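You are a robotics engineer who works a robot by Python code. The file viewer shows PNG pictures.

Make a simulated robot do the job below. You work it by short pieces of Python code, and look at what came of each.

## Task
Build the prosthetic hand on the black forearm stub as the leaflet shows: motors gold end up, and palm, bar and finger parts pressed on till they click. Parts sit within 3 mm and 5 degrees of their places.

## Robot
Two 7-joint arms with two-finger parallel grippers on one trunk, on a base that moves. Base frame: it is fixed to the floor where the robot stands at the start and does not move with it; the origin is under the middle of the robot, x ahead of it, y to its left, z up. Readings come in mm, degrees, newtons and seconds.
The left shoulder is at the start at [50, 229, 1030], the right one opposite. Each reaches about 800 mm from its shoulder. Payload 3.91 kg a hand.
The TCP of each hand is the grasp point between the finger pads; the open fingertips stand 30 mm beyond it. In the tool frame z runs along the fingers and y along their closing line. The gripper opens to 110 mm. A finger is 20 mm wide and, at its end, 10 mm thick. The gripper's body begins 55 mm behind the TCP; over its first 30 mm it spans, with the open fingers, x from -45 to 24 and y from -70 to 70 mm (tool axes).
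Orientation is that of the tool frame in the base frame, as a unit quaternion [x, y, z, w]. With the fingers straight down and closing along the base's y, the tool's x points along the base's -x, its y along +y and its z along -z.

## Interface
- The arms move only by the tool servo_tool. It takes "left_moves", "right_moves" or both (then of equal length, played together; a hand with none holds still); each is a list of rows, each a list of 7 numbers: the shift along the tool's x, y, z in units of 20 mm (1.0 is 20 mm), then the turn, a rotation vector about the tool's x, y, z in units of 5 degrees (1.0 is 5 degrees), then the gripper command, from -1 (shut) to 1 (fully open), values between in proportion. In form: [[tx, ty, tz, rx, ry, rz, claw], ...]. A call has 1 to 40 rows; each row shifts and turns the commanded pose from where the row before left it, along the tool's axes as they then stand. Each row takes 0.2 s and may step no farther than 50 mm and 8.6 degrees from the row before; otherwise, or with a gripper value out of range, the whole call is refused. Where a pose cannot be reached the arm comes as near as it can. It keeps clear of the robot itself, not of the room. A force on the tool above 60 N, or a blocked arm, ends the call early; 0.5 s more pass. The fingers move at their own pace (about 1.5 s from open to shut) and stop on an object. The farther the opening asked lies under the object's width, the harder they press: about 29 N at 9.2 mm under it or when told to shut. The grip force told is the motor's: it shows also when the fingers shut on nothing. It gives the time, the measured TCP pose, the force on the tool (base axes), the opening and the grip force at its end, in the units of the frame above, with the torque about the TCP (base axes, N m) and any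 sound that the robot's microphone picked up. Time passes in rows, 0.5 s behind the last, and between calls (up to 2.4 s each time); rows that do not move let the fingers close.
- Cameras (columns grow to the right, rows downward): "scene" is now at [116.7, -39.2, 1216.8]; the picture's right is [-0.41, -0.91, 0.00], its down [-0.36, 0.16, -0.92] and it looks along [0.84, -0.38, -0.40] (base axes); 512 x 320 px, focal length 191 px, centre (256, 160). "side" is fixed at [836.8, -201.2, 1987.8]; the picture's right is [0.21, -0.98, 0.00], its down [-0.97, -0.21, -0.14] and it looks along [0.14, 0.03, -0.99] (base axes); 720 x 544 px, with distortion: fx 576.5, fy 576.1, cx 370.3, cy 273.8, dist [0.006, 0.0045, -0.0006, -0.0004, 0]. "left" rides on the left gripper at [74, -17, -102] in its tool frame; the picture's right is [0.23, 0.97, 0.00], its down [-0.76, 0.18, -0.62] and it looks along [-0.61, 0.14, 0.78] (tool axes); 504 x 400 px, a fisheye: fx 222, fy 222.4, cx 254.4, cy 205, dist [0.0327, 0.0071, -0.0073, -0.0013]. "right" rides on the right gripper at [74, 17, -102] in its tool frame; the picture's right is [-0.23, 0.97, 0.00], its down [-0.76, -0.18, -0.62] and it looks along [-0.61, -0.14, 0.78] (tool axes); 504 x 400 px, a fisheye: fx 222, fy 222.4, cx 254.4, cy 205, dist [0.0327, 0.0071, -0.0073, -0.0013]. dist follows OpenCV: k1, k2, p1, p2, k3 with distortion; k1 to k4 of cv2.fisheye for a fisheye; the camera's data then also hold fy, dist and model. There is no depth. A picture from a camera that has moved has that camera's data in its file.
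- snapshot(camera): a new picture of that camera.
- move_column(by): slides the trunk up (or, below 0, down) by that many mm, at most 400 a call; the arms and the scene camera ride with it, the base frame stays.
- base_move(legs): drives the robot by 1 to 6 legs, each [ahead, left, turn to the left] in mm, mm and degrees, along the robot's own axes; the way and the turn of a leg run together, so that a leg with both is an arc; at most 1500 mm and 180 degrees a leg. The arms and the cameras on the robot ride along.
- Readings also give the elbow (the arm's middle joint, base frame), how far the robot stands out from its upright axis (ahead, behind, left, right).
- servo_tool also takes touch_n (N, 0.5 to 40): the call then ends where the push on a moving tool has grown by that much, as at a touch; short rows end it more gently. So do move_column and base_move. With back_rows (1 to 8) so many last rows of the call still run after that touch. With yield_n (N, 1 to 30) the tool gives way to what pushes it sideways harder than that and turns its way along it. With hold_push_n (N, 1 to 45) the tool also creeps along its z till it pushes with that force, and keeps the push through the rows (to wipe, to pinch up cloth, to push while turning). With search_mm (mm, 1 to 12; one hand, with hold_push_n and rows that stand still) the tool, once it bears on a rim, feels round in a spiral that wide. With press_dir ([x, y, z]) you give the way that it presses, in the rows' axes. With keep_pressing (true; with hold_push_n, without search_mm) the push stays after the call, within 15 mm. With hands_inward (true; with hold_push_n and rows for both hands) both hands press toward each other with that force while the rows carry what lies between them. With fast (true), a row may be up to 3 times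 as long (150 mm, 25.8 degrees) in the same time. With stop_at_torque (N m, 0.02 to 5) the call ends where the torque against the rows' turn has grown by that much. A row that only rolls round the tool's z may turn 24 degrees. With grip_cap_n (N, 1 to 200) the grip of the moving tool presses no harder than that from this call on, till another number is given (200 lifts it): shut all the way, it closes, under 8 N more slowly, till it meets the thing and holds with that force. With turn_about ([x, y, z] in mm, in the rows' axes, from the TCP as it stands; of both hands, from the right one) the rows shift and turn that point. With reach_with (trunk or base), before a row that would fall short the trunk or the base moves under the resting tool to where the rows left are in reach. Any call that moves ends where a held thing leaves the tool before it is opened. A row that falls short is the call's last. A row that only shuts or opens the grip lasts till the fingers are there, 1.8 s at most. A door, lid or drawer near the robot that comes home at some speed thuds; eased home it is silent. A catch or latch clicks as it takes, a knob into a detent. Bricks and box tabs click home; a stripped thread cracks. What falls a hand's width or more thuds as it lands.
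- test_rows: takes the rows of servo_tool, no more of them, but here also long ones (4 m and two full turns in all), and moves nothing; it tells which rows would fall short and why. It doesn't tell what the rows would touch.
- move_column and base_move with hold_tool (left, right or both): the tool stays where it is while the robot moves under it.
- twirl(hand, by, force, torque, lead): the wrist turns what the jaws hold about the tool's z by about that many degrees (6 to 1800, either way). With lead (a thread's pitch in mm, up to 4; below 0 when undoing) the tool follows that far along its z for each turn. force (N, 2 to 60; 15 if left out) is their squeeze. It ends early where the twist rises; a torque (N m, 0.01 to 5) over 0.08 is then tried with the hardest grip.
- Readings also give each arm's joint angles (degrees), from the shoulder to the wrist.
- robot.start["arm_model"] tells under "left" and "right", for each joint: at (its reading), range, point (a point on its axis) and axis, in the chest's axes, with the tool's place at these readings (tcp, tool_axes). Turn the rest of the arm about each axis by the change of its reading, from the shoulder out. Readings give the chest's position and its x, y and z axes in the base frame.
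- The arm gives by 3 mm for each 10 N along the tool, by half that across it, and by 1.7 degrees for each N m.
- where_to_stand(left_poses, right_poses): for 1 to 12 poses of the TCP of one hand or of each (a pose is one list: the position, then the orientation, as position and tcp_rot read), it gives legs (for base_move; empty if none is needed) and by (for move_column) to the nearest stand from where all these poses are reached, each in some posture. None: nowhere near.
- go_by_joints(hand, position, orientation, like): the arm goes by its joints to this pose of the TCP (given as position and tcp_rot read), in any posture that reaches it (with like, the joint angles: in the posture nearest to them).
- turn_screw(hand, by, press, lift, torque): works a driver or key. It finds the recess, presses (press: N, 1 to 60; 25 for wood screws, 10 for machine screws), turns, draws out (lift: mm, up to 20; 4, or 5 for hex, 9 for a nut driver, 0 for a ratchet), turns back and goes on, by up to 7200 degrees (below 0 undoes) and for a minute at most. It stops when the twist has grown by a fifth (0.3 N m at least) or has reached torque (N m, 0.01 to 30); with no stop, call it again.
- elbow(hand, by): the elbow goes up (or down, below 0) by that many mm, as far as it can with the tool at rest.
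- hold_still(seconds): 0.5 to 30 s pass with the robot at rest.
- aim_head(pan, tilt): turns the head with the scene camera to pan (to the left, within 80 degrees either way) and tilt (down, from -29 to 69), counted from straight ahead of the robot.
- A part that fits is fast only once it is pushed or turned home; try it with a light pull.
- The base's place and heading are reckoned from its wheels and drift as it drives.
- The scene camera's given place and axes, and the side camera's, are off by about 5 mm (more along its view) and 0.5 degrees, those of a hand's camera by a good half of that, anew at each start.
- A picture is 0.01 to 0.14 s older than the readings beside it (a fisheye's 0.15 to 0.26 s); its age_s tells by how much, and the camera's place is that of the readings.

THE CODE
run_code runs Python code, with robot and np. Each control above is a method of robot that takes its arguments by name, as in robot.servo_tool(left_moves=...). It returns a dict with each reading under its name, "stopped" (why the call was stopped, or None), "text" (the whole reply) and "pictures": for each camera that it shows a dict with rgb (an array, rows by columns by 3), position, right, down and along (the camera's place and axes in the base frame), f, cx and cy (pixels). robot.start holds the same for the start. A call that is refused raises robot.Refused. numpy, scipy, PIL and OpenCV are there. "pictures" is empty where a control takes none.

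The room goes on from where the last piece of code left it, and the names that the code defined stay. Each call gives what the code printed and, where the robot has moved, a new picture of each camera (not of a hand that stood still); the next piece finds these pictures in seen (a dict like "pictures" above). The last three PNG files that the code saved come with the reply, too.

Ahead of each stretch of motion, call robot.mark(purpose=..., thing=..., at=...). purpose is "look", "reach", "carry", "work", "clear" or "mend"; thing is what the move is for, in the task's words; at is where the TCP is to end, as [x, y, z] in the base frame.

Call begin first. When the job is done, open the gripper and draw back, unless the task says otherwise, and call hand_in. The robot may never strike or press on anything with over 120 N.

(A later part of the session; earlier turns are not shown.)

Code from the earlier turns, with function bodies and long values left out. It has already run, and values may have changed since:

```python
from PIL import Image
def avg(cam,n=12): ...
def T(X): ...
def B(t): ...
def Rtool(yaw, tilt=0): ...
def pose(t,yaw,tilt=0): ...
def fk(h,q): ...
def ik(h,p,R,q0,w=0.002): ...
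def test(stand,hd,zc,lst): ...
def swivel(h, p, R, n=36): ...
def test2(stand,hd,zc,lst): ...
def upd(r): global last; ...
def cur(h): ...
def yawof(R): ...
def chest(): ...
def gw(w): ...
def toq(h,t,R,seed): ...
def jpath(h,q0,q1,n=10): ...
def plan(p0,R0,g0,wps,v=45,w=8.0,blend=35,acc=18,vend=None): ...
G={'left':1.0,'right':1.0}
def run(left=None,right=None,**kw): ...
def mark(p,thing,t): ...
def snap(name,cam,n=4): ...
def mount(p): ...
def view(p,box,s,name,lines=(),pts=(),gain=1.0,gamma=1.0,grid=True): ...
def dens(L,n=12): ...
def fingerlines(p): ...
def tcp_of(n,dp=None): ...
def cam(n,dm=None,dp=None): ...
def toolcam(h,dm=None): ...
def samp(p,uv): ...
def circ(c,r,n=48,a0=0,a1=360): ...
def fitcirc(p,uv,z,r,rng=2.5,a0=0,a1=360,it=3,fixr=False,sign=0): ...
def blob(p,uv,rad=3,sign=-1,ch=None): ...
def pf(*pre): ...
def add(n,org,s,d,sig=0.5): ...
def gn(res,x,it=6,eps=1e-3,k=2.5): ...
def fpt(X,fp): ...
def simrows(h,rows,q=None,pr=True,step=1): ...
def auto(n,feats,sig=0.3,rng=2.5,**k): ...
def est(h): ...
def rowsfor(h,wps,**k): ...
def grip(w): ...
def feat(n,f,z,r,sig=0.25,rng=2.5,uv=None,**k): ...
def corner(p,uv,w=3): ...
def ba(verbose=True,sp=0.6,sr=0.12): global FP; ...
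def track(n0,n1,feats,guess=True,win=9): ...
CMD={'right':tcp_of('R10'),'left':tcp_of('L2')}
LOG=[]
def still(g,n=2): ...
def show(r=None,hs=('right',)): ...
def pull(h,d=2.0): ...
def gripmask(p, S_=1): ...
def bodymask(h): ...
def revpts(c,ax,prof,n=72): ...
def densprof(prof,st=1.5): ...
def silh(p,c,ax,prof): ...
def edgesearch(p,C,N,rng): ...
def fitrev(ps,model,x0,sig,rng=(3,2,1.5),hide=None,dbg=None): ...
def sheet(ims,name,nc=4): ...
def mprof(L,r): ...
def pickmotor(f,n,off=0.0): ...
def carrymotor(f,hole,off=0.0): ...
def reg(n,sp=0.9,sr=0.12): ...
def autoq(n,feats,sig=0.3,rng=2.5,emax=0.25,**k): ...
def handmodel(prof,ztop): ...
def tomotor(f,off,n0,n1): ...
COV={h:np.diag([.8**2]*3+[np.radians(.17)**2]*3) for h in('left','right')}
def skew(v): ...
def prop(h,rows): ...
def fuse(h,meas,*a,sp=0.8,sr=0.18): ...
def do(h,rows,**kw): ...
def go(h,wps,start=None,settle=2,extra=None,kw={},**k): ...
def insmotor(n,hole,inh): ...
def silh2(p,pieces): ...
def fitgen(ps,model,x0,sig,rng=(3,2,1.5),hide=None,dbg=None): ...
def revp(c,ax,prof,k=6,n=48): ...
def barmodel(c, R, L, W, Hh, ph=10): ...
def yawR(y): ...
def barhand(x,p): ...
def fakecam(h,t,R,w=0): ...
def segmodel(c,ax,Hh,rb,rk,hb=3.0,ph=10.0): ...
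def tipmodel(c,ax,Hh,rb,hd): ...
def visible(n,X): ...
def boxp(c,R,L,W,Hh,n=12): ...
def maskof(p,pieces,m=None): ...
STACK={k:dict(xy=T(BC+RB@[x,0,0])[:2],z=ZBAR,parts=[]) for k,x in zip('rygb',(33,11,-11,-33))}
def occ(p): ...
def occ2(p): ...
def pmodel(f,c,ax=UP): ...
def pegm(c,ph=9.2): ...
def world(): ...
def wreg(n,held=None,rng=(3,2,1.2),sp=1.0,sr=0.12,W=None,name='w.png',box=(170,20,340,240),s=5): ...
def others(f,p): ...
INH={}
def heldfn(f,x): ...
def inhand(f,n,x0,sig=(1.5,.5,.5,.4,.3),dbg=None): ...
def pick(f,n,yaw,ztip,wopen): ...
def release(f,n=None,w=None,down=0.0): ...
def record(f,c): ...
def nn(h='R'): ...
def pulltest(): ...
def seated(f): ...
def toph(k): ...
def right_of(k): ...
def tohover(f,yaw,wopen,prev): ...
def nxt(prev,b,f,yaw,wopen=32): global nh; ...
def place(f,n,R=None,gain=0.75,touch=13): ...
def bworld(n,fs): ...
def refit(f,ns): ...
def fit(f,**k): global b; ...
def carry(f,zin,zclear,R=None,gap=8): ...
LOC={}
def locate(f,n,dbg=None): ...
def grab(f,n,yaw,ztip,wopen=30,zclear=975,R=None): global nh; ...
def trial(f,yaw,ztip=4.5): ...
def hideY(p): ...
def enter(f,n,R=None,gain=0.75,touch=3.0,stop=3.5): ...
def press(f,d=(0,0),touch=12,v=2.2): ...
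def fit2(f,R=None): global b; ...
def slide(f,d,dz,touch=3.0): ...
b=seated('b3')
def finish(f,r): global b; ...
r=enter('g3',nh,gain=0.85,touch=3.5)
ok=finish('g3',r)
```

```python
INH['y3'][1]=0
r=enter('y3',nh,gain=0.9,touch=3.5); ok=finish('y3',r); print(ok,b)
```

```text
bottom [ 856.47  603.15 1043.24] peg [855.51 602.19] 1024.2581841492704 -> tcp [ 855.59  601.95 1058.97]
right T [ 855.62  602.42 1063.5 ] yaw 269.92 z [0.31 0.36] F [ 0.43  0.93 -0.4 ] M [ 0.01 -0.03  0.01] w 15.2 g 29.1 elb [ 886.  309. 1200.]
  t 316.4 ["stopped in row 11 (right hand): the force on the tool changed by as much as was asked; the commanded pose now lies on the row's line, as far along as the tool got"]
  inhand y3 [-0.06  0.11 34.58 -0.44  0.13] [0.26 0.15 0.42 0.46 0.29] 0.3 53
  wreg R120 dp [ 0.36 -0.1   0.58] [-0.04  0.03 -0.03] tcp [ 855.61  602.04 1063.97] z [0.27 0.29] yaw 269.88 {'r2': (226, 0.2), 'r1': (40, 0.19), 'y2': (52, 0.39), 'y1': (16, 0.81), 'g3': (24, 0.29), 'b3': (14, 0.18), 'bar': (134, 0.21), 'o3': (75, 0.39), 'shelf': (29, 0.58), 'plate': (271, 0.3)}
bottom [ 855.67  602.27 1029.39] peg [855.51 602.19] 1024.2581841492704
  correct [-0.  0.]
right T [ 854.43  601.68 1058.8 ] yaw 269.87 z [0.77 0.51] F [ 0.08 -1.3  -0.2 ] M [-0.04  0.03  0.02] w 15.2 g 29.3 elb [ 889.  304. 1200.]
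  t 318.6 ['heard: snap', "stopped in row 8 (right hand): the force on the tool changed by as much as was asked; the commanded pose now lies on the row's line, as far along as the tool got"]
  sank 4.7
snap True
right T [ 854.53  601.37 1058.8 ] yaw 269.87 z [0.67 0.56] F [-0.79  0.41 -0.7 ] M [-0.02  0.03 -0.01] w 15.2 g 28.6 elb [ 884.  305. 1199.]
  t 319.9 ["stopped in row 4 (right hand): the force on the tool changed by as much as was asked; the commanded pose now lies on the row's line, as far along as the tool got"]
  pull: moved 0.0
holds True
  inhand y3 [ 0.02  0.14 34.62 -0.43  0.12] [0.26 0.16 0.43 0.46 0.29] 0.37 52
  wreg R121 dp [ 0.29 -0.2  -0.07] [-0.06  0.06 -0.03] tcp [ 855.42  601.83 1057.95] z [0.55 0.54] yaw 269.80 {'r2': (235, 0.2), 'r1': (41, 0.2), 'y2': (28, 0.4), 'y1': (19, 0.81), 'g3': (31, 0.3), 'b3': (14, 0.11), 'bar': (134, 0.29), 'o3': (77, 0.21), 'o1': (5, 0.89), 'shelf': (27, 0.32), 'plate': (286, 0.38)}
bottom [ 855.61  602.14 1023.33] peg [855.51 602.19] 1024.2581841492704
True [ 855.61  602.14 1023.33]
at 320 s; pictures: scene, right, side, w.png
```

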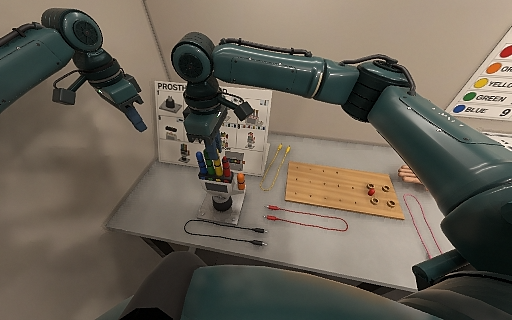

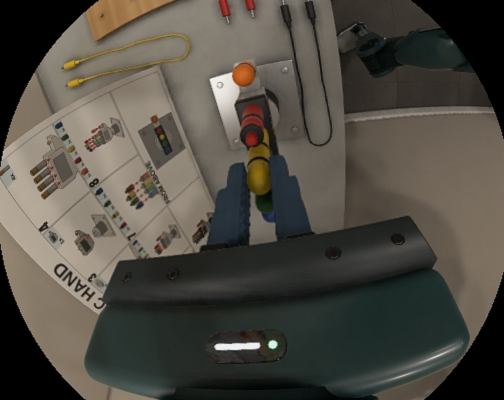

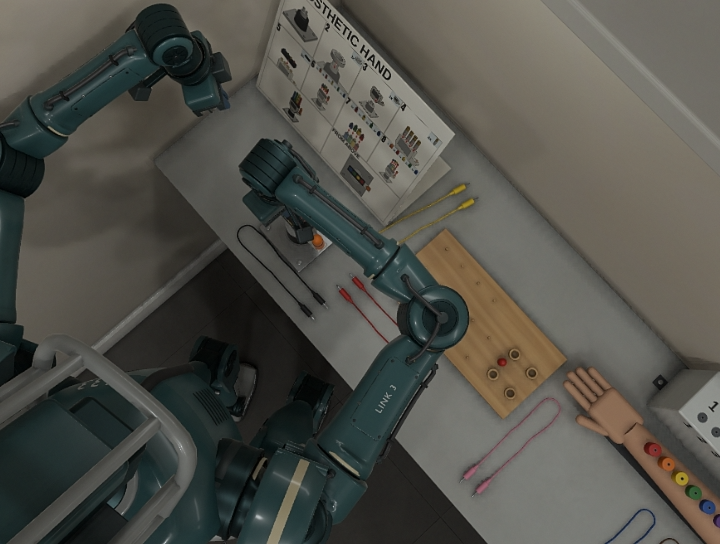

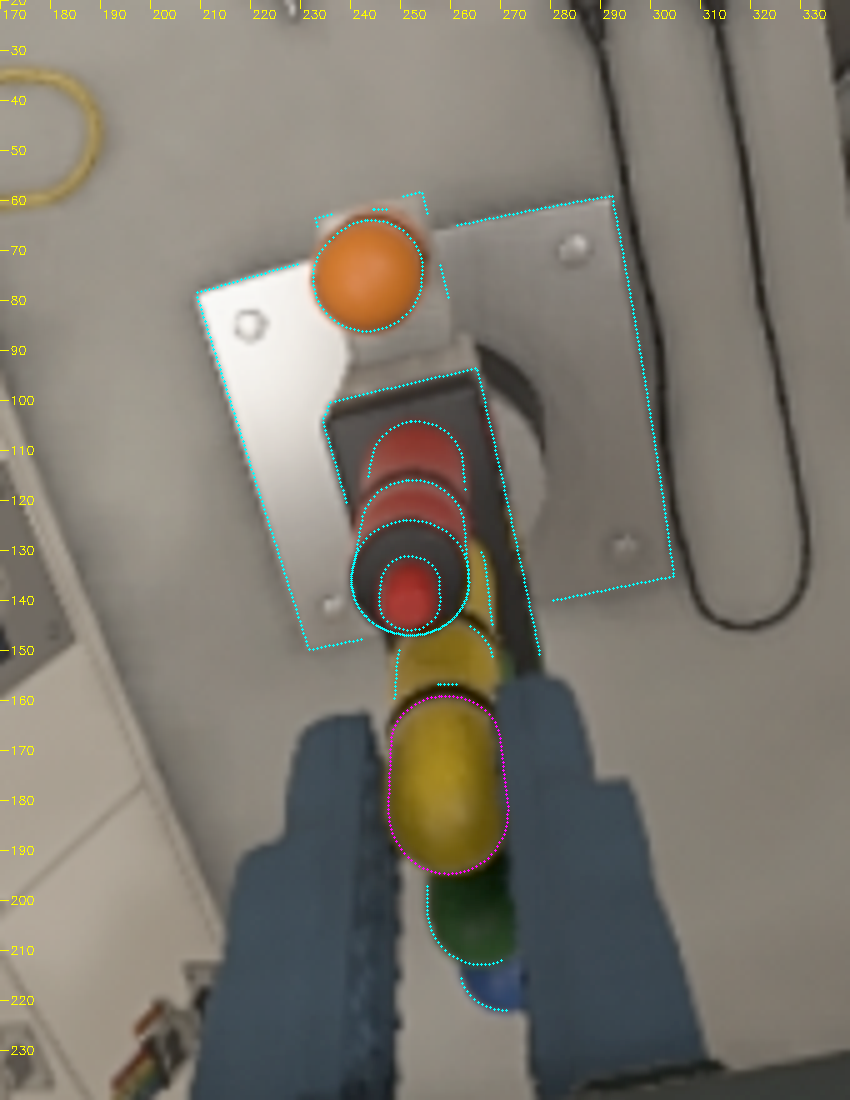

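```python
nxt('y3',b,'r3',180); print(LOC.get('r3'))
```

```text
right T [ 855.01  601.23 1059.7 ] yaw 269.87 z [0.67 0.56] F [ 0.15 -0.38  0.1 ] M [ 0.01  0.01 -0.01] w 26.3 g 0.0 elb [ 884.  305. 1199.]
  t 320.6 []
right T [975.14 136.76 871.7 ] yaw 179.66 z [0.19 0.54] F [-0.73 -0.53 -0.1 ] M [0.02 0.01 0.03] w 31.4 g 0.1 elb [ 757.  -22. 1197.]
  t 324.7 []
  locate r3 [974.73 135.44 810.12] [0.29 0.11 0.53] 0.19 92
  meas-cmd [-0.2   1.49 -3.99] [ 0.58 -0.18 -0.28]
True
at 325 s; pictures: scene, right, side, a.png
```

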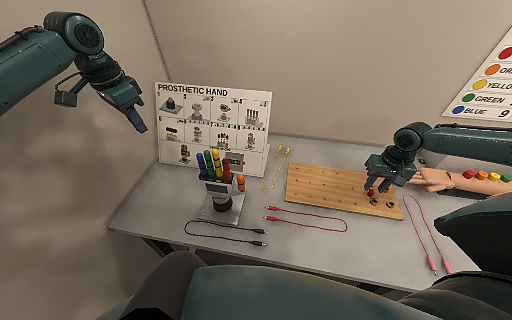

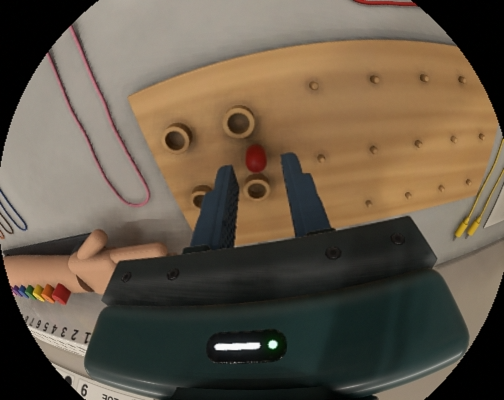

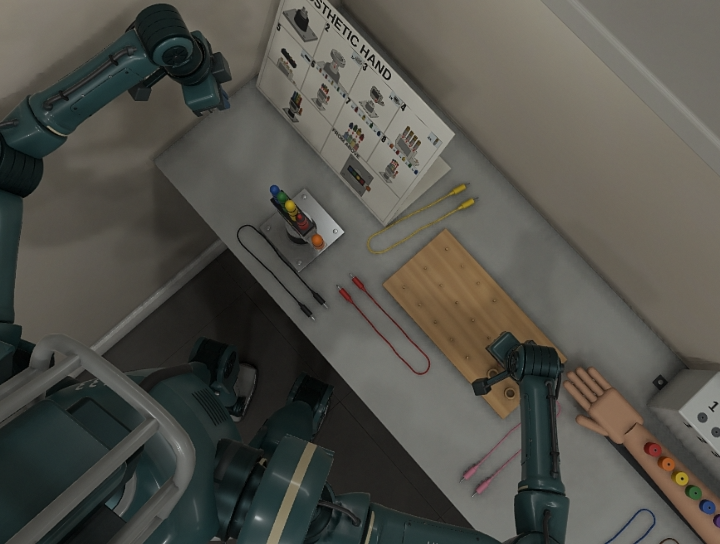

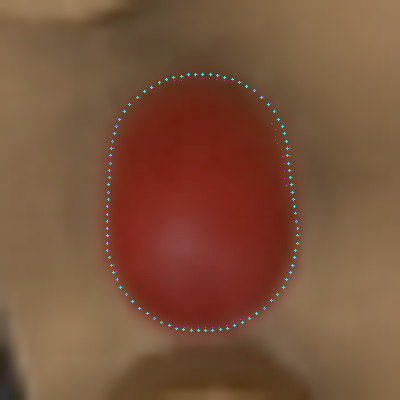

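```python
COV['right']=COV['right']+np.diag([0.5**2]*3+[np.radians(.3)**2]*3); fuse('right',tcp_of(nh))
print(grab('r3',nh,180,5,wopen=30,zclear=1036))
```

```text
meas-cmd [-0.04  0.95 -0.55] [ 0.48 -0.16 -0.25]
right T [976.13 135.75 845.3 ] yaw 180.13 z [ 0.36 -0.  ] F [ 0.1 -0.3  0.1] M [0.02 0.   0.  ] w 15.0 g 29.7 elb [ 767.  -15. 1189.]
  t 326.9 []
  meas-cmd [-0.54  0.84  0.16] [ 0.06 -0.36  0.16]
  inhand r3 [-0.28 -0.28 35.14 -0.02  0.02] [0.28 0.19 0.45 0.38 0.3 ] 0.13 47
right T [ 855.17  580.08 1066.7 ] yaw 269.77 z [0.   0.26] F [0.19 0.76 0.1 ] M [0.   0.   0.03] w 15.0 g 28.7 elb [ 890.  284. 1204.]
  t 331.0 []
  inhand r3 [-0.15 -0.18 35.12 -0.23 -0.  ] [0.16 0.18 0.15 0.46 0.29] 0.27 47
  wreg R126 dp [0.55 0.53 0.17] [-0.02  0.07 -0.01] tcp [ 855.99  580.85 1067.53] z [-0.08  0.26] yaw 269.75 {'r2': (114, 0.2), 'r1': (44, 0.3), 'y3': (29, 0.3), 'g3': (20, 0.2), 'b3': (7, 0.2), 'bar': (113, 0.21), 'o3': (75, 0.19), 'o1': (16, 0.19), 'shelf': (21, 0.39), 'plate': (254, 0.27)}
  meas-cmd [ 0.2   0.81 -0.39] [ 0.26  0.08 -0.25]
bottom [ 856.19  581.25 1032.4 ] target [855.78 580.74] 1015.5890413325594
R126
at 331 s; pictures: scene, right, side, a.png, w.png
```

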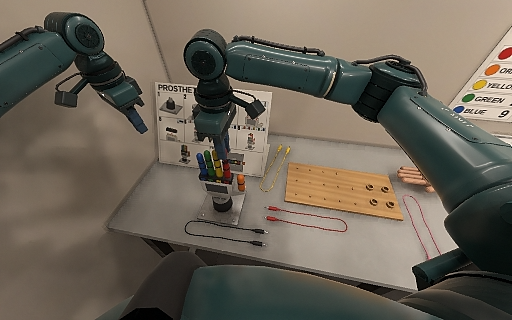

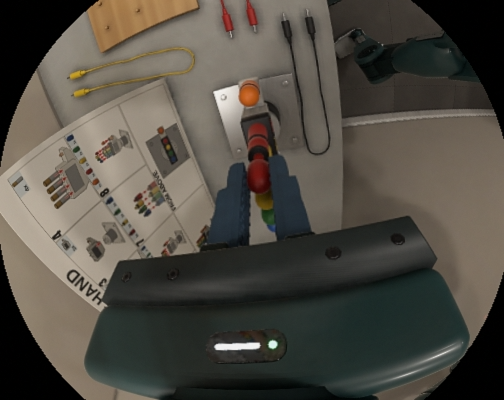

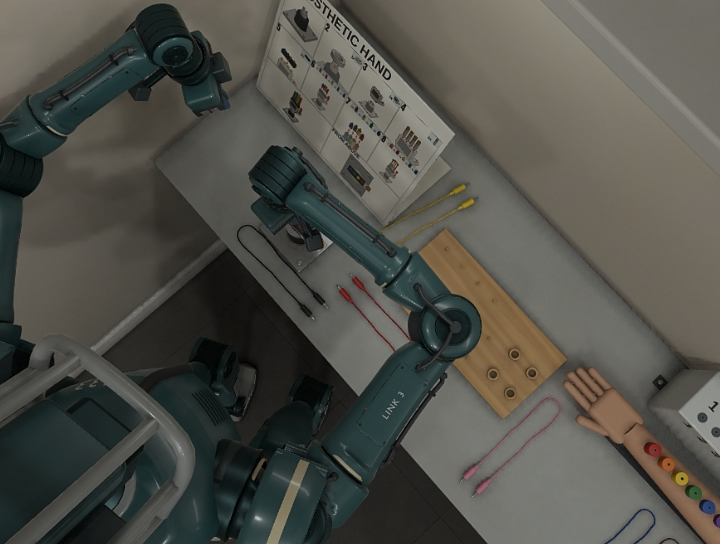

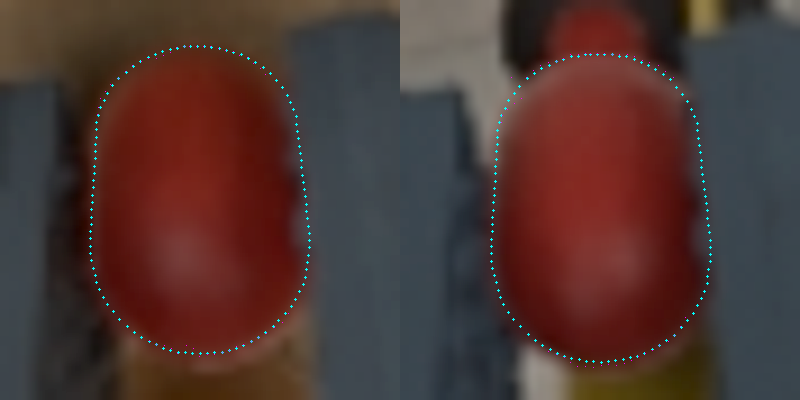

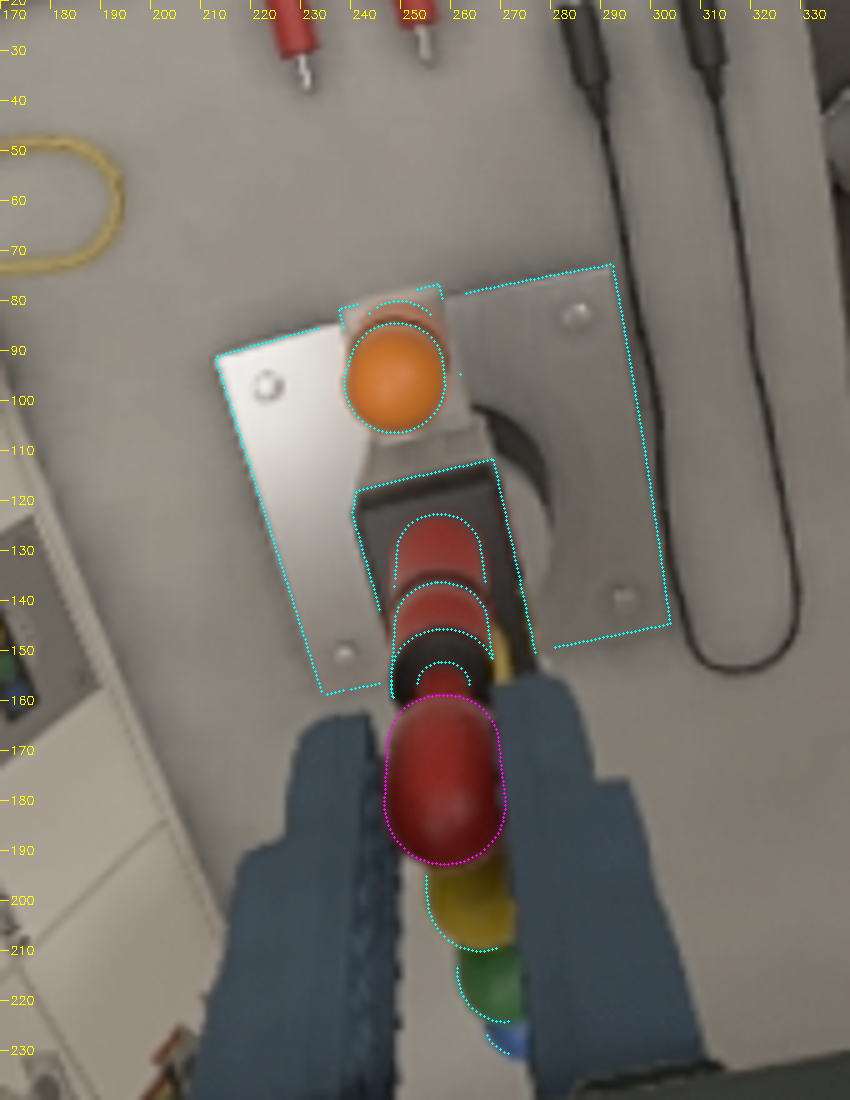

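```python
INH['r3'][1]=0
r=enter('r3',nh,gain=0.85,touch=3.5); ok=finish('r3',r); print(ok,b)
```

```text
bottom [ 855.94  581.25 1032.4 ] peg [855.78 580.74] 1015.5890413325594 -> tcp [ 855.81  580.55 1050.72]
right T [ 855.48  579.32 1055.1 ] yaw 269.77 z [0.   0.26] F [0.53 0.63 0.4 ] M [0.03 0.01 0.02] w 15.0 g 28.3 elb [ 890.  287. 1198.]
  t 333.6 ["stopped in row 10 (right hand): the force on the tool changed by as much as was asked; the commanded pose now lies on the row's line, as far along as the tool got"]
  inhand r3 [ 0.08 -0.11 34.95 -0.31 -0.01] [0.26 0.19 0.43 0.46 0.3 ] 0.2 46
  wreg R127 dp [0.47 1.06 1.  ] [-0.04  0.11 -0.02] tcp [ 855.99  580.68 1055.98] z [-0.06  0.25] yaw 269.83 {'r2': (68, 0.3), 'r1': (51, 0.32), 'y3': (44, 0.2), 'g3': (21, 0.11), 'bar': (114, 0.3), 'o3': (80, 0.18), 'o1': (19, 0.19), 'shelf': (22, 0.29), 'plate': (242, 0.2)}
bottom [ 856.06  580.75 1021.03] peg [855.78 580.74] 1015.5890413325594
  correct [-0.  0.]
right T [ 856.11  581.51 1049.3 ] yaw 269.77 z [0.   0.26] F [ 0.46 -0.29  0.8 ] M [-0.04 -0.04 -0.03] w 15.0 g 28.9 elb [ 887.  283. 1196.]
  t 335.8 ['heard: snap', "stopped in row 8 (right hand): the force on the tool changed by as much as was asked; the commanded pose now lies on the row's line, as far along as the tool got"]
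  sank 5.8
snap True
right T [ 856.25  581.49 1049.4 ] yaw 269.77 z [0.   0.26] F [-0.11  0.66 -1.  ] M [0.   0.   0.04] w 15.0 g 28.6 elb [ 887.  283. 1196.]
  t 337.6 ["stopped in row 7 (right hand): the force on the tool changed by as much as was asked; the commanded pose now lies on the row's line, as far along as the tool got"]
  pull: moved 0.1
holds True
  inhand r3 [ 0.02 -0.07 34.95 -0.31 -0.01] [0.26 0.18 0.43 0.46 0.3 ] 0.21 46
  wreg R128 dp [ 0.06 -0.49  0.13] [-0.03  0.09 -0.01] tcp [ 856.1   580.98 1049.64] z [-0.03  0.23] yaw 269.80 {'r2': (45, 0.29), 'r1': (53, 0.37), 'y3': (51, 0.16), 'g3': (10, 0.11), 'bar': (114, 0.24), 'o3': (82, 0.17), 'o1': (22, 0.1), 'shelf': (30, 0.33), 'plate': (238, 0.2)}
bottom [ 856.16  581.1  1014.69] peg [855.78 580.74] 1015.5890413325594
True [ 856.16  581.1  1014.69]
at 338 s; pictures: scene, right, side, w.png
```

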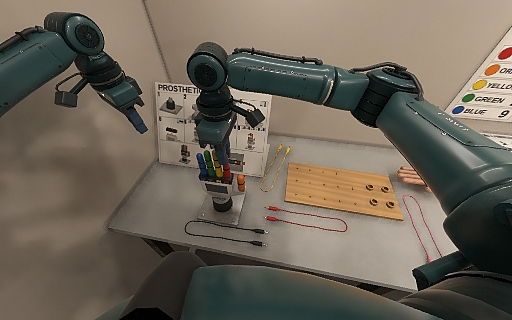

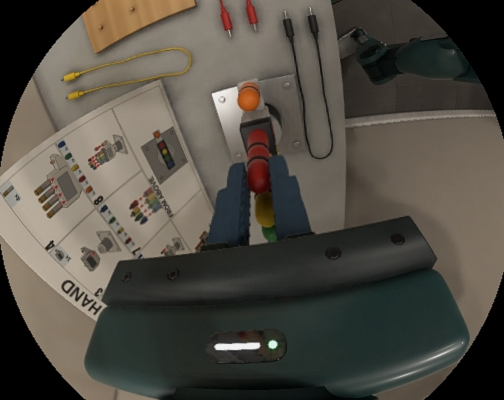

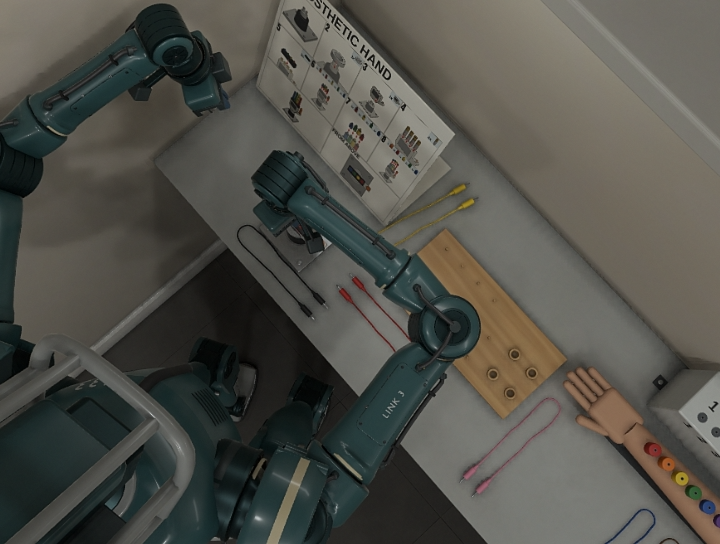

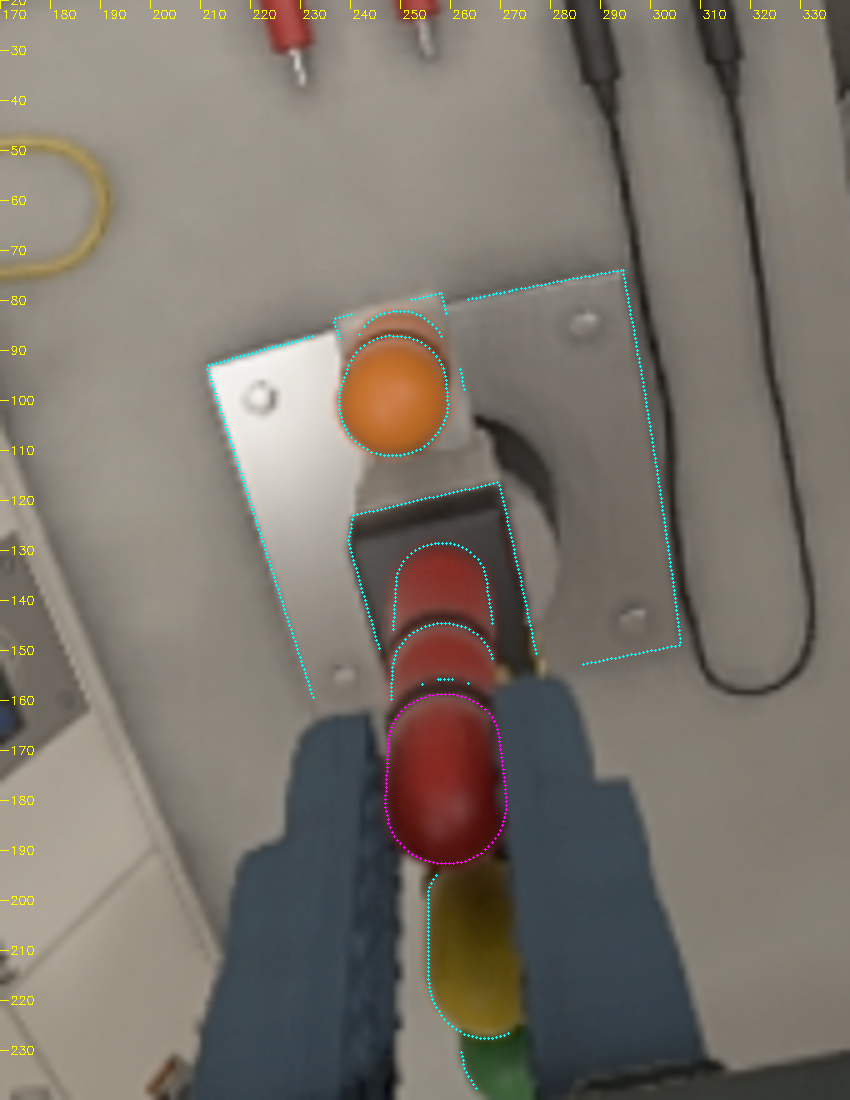

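```python
r=release('r3'); assert 'pop' not in r['text']
s=STACK['r']; record('r3',[*(0.5*(s['xy']+b[:2])),0.5*(s['z']+b[2])])
p,R=CMD['right']; t=T(p); end=[880,400,1095]; mark('clear','prosthetic hand',end)
rows=plan(p,R,G['right'],[([t[0],t[1],1095],None,None),([t[0],510,1100],None,60),(end,None,110)],blend=25)
rows=rows+still(rows[-1][6],3)
gl=np.minimum(1,np.linspace(G['left'],1.6,len(rows)+1)[1:])
r=run(left=[[0,0,0,0,0,0,float(g)] for g in gl],right=rows); prop('right',rows); print(r['text'][-300:])
```

```text
right T [ 856.34  581.55 1049.5 ] yaw 269.77 z [0.   0.26] F [-0.65 -0.47  0.  ] M [-0.02 -0.01  0.02] w 26.3 g 0.0 elb [ 887.  283. 1196.]
  t 338.2 []
left T [ 884.35  810.14 1084.3 ] yaw 152.38 z [ 5.27 -3.05] F [-0.01  0.36  1.  ] M [ 0.03 -0.    0.01] w 109.6 g 0.0 elb [ 578.  873. 1207.]
right T [ 877.94  400.17 1094.  ] yaw 269.77 z [-0.2  0.1] F [ 0.35 -0.49  1.4 ] M [ 0.   -0.02  0.  ] w 110.1 g 0.1 elb [ 867.  108. 1220.]
  t 340.5 []
tool's z of: [170.0, -170.0]
trunk travel left (down, up): [-439.0, 64.0]
robot x, y, heading: [590.5, 76.1, -8.6]
stands out: [648.0, 295.0, 409.0, 539.0]
chest position: [593.0, 80.6, 1219.8]
chest axes: [[0.9894, -0.1454, 0.0], [0.1454, 0.9894, 0.0], [0.0, 0.0, 1.0]]
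head pan, tilt: [-17.0, 46.1]
at 341 s; pictures: scene, right, left, side
```

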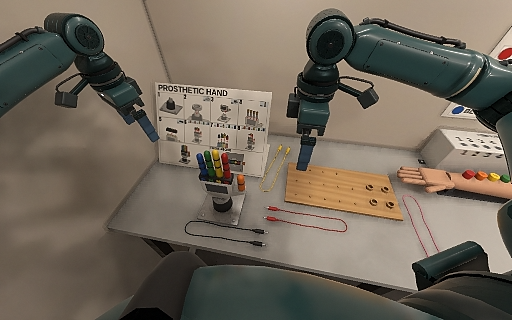

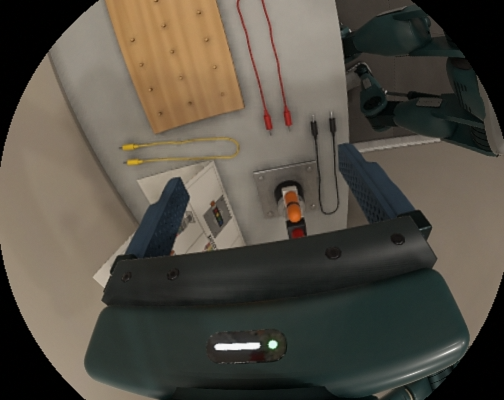

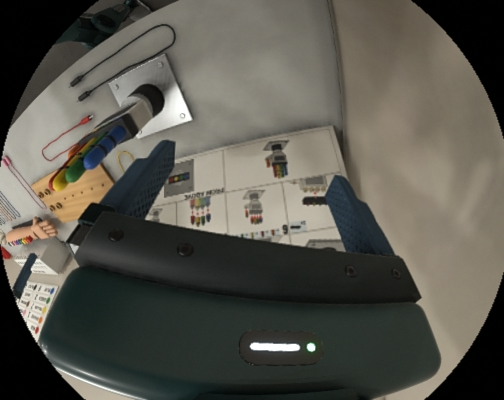

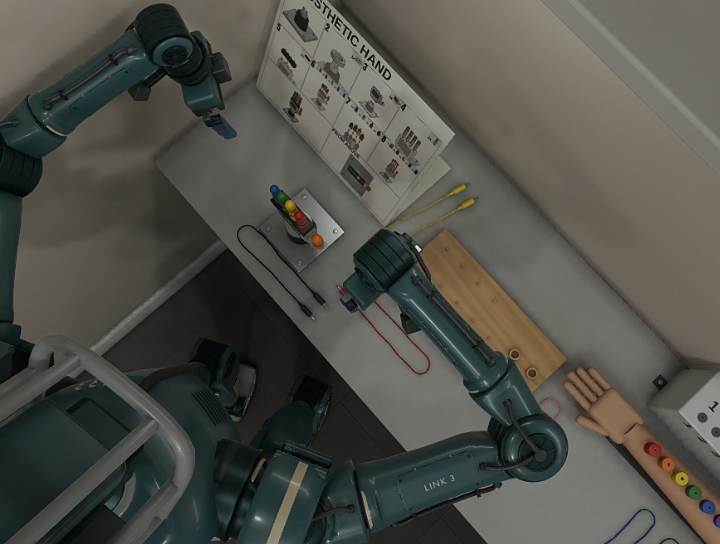

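```python
a=view(avg('scene',8),(175,135,275,235),9,None,gamma=0.75)
n=nn('L'); snap(n,'left'); c=view(cam(n),(40,60,190,210),6,None,gamma=0.75)
Image.fromarray(np.hstack([a,c])).save('a.png')
view(avg('side',6),(240,160,370,290),7,'b.png',gamma=0.75)
print(type(LOG),len(LOG))
for e in LOG:
    s=e['text'] if isinstance(e,dict) and 'text' in e else str(e)
    h=[l for l in s.split('\n') if 'heard' in l]
    if h: print(s.split('\n')[0][:30],[x[-60:] for x in h])
for k,s in STACK.items(): print(k,[(f,T(c).round(1).tolist()) for f,c in s['parts']])
```

```text
<class 'list'> 0
r [('r1', [855.6, 580.6, 955.6]), ('r2', [855.8, 580.7, 991.8]), ('r3', [856.0, 580.9, 1015.1])]
y [('y1', [855.6, 602.3, 955.3]), ('y2', [855.5, 602.2, 997.5]), ('y3', [855.6, 602.2, 1023.8])]
g [('g1', [855.2, 624.4, 955.6]), ('g2', [855.3, 624.4, 992.7]), ('g3', [855.4, 624.5, 1016.9])]
b [('b1', [855.0, 646.3, 955.5]), ('b2', [855.1, 646.1, 984.5]), ('b3', [855.3, 646.0, 1003.9])]
o [('o1', [855.8, 544.5, 908.7]), ('o3', [855.9, 544.6, 940.8])]
at 341 s; pictures: a.png, b.png
```

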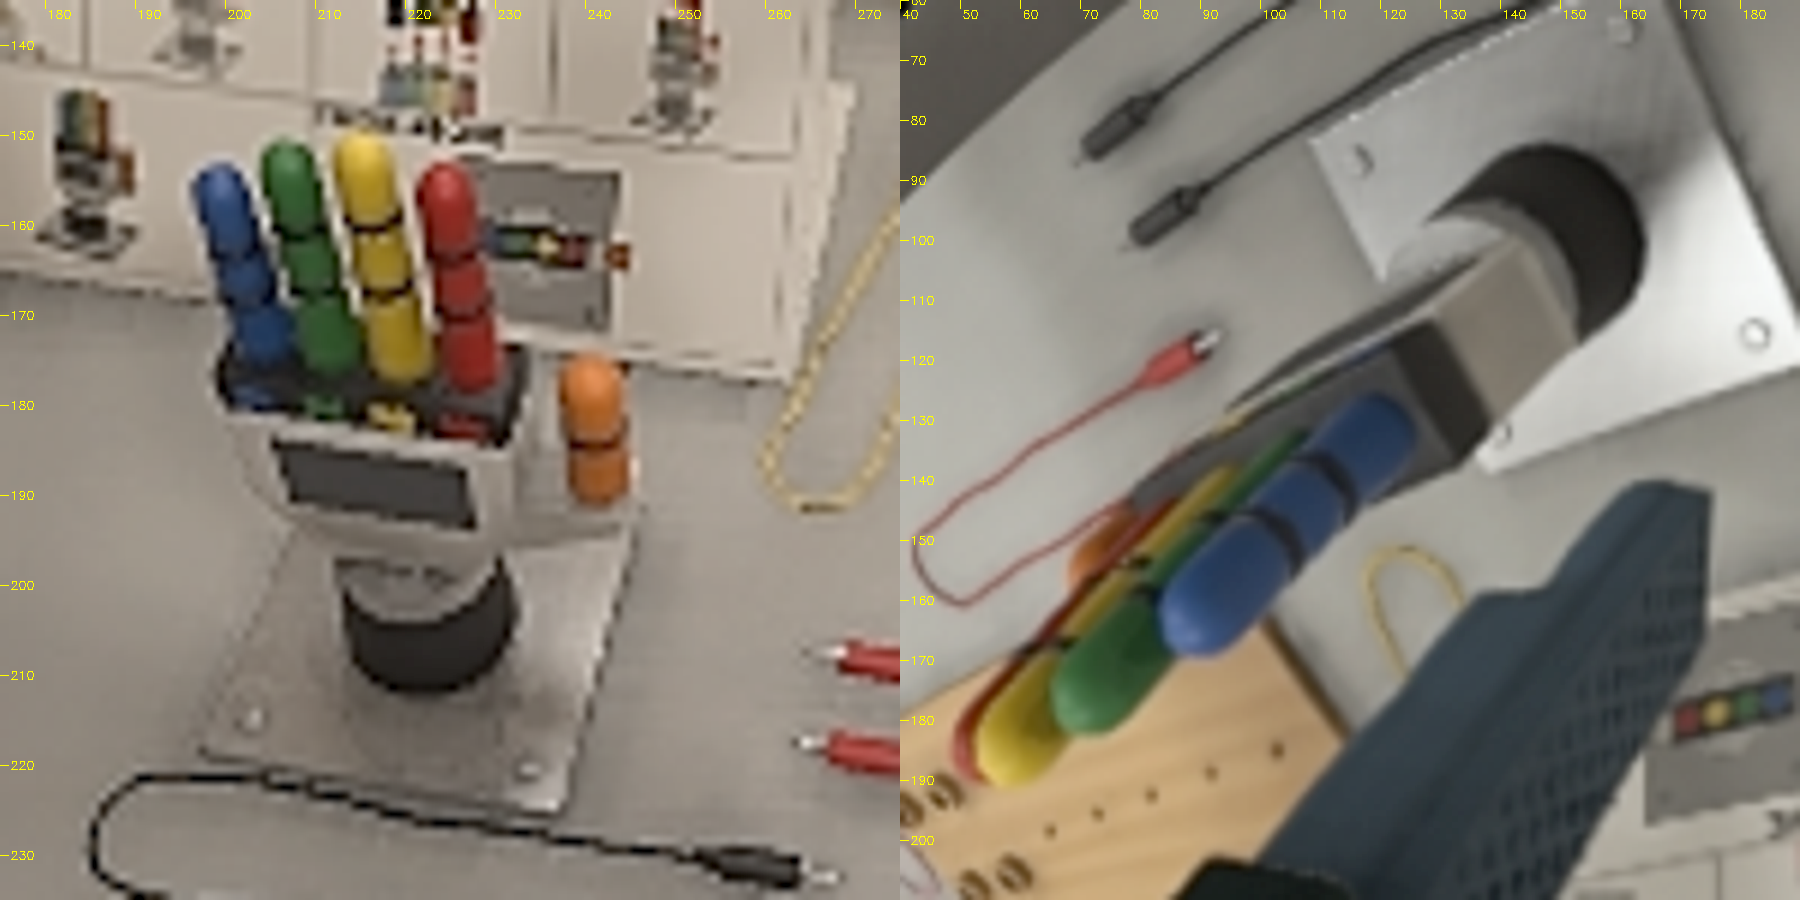

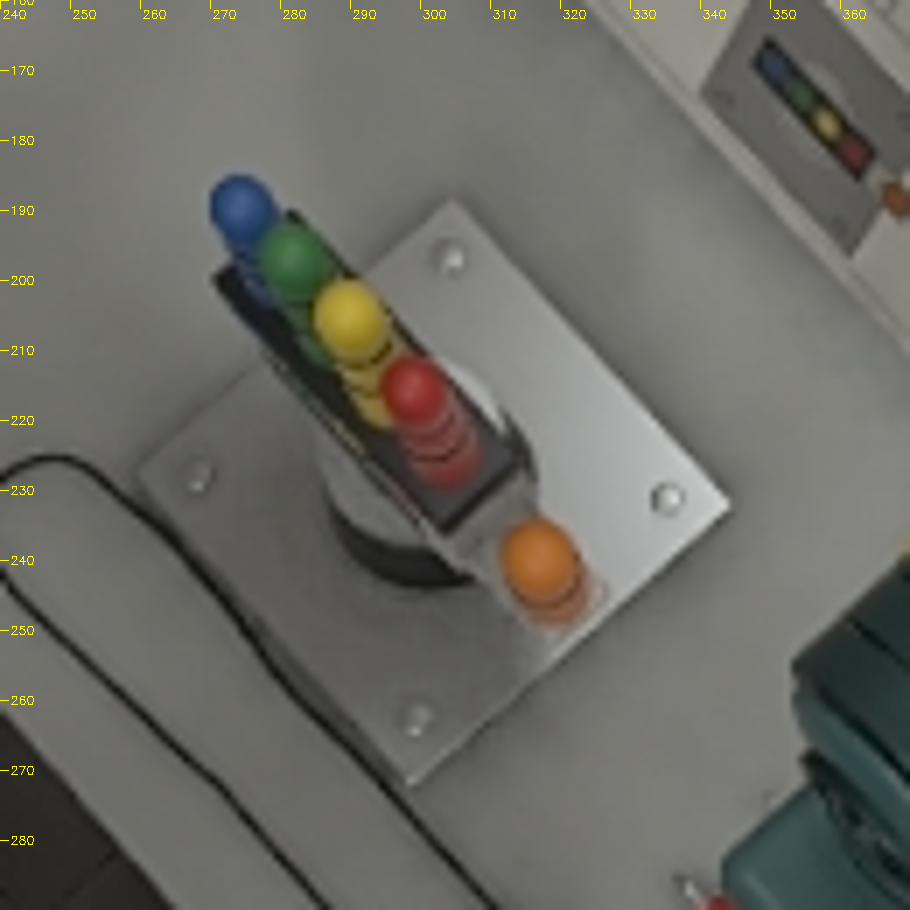

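Request:
hand_in()

```text
Handed in.
```

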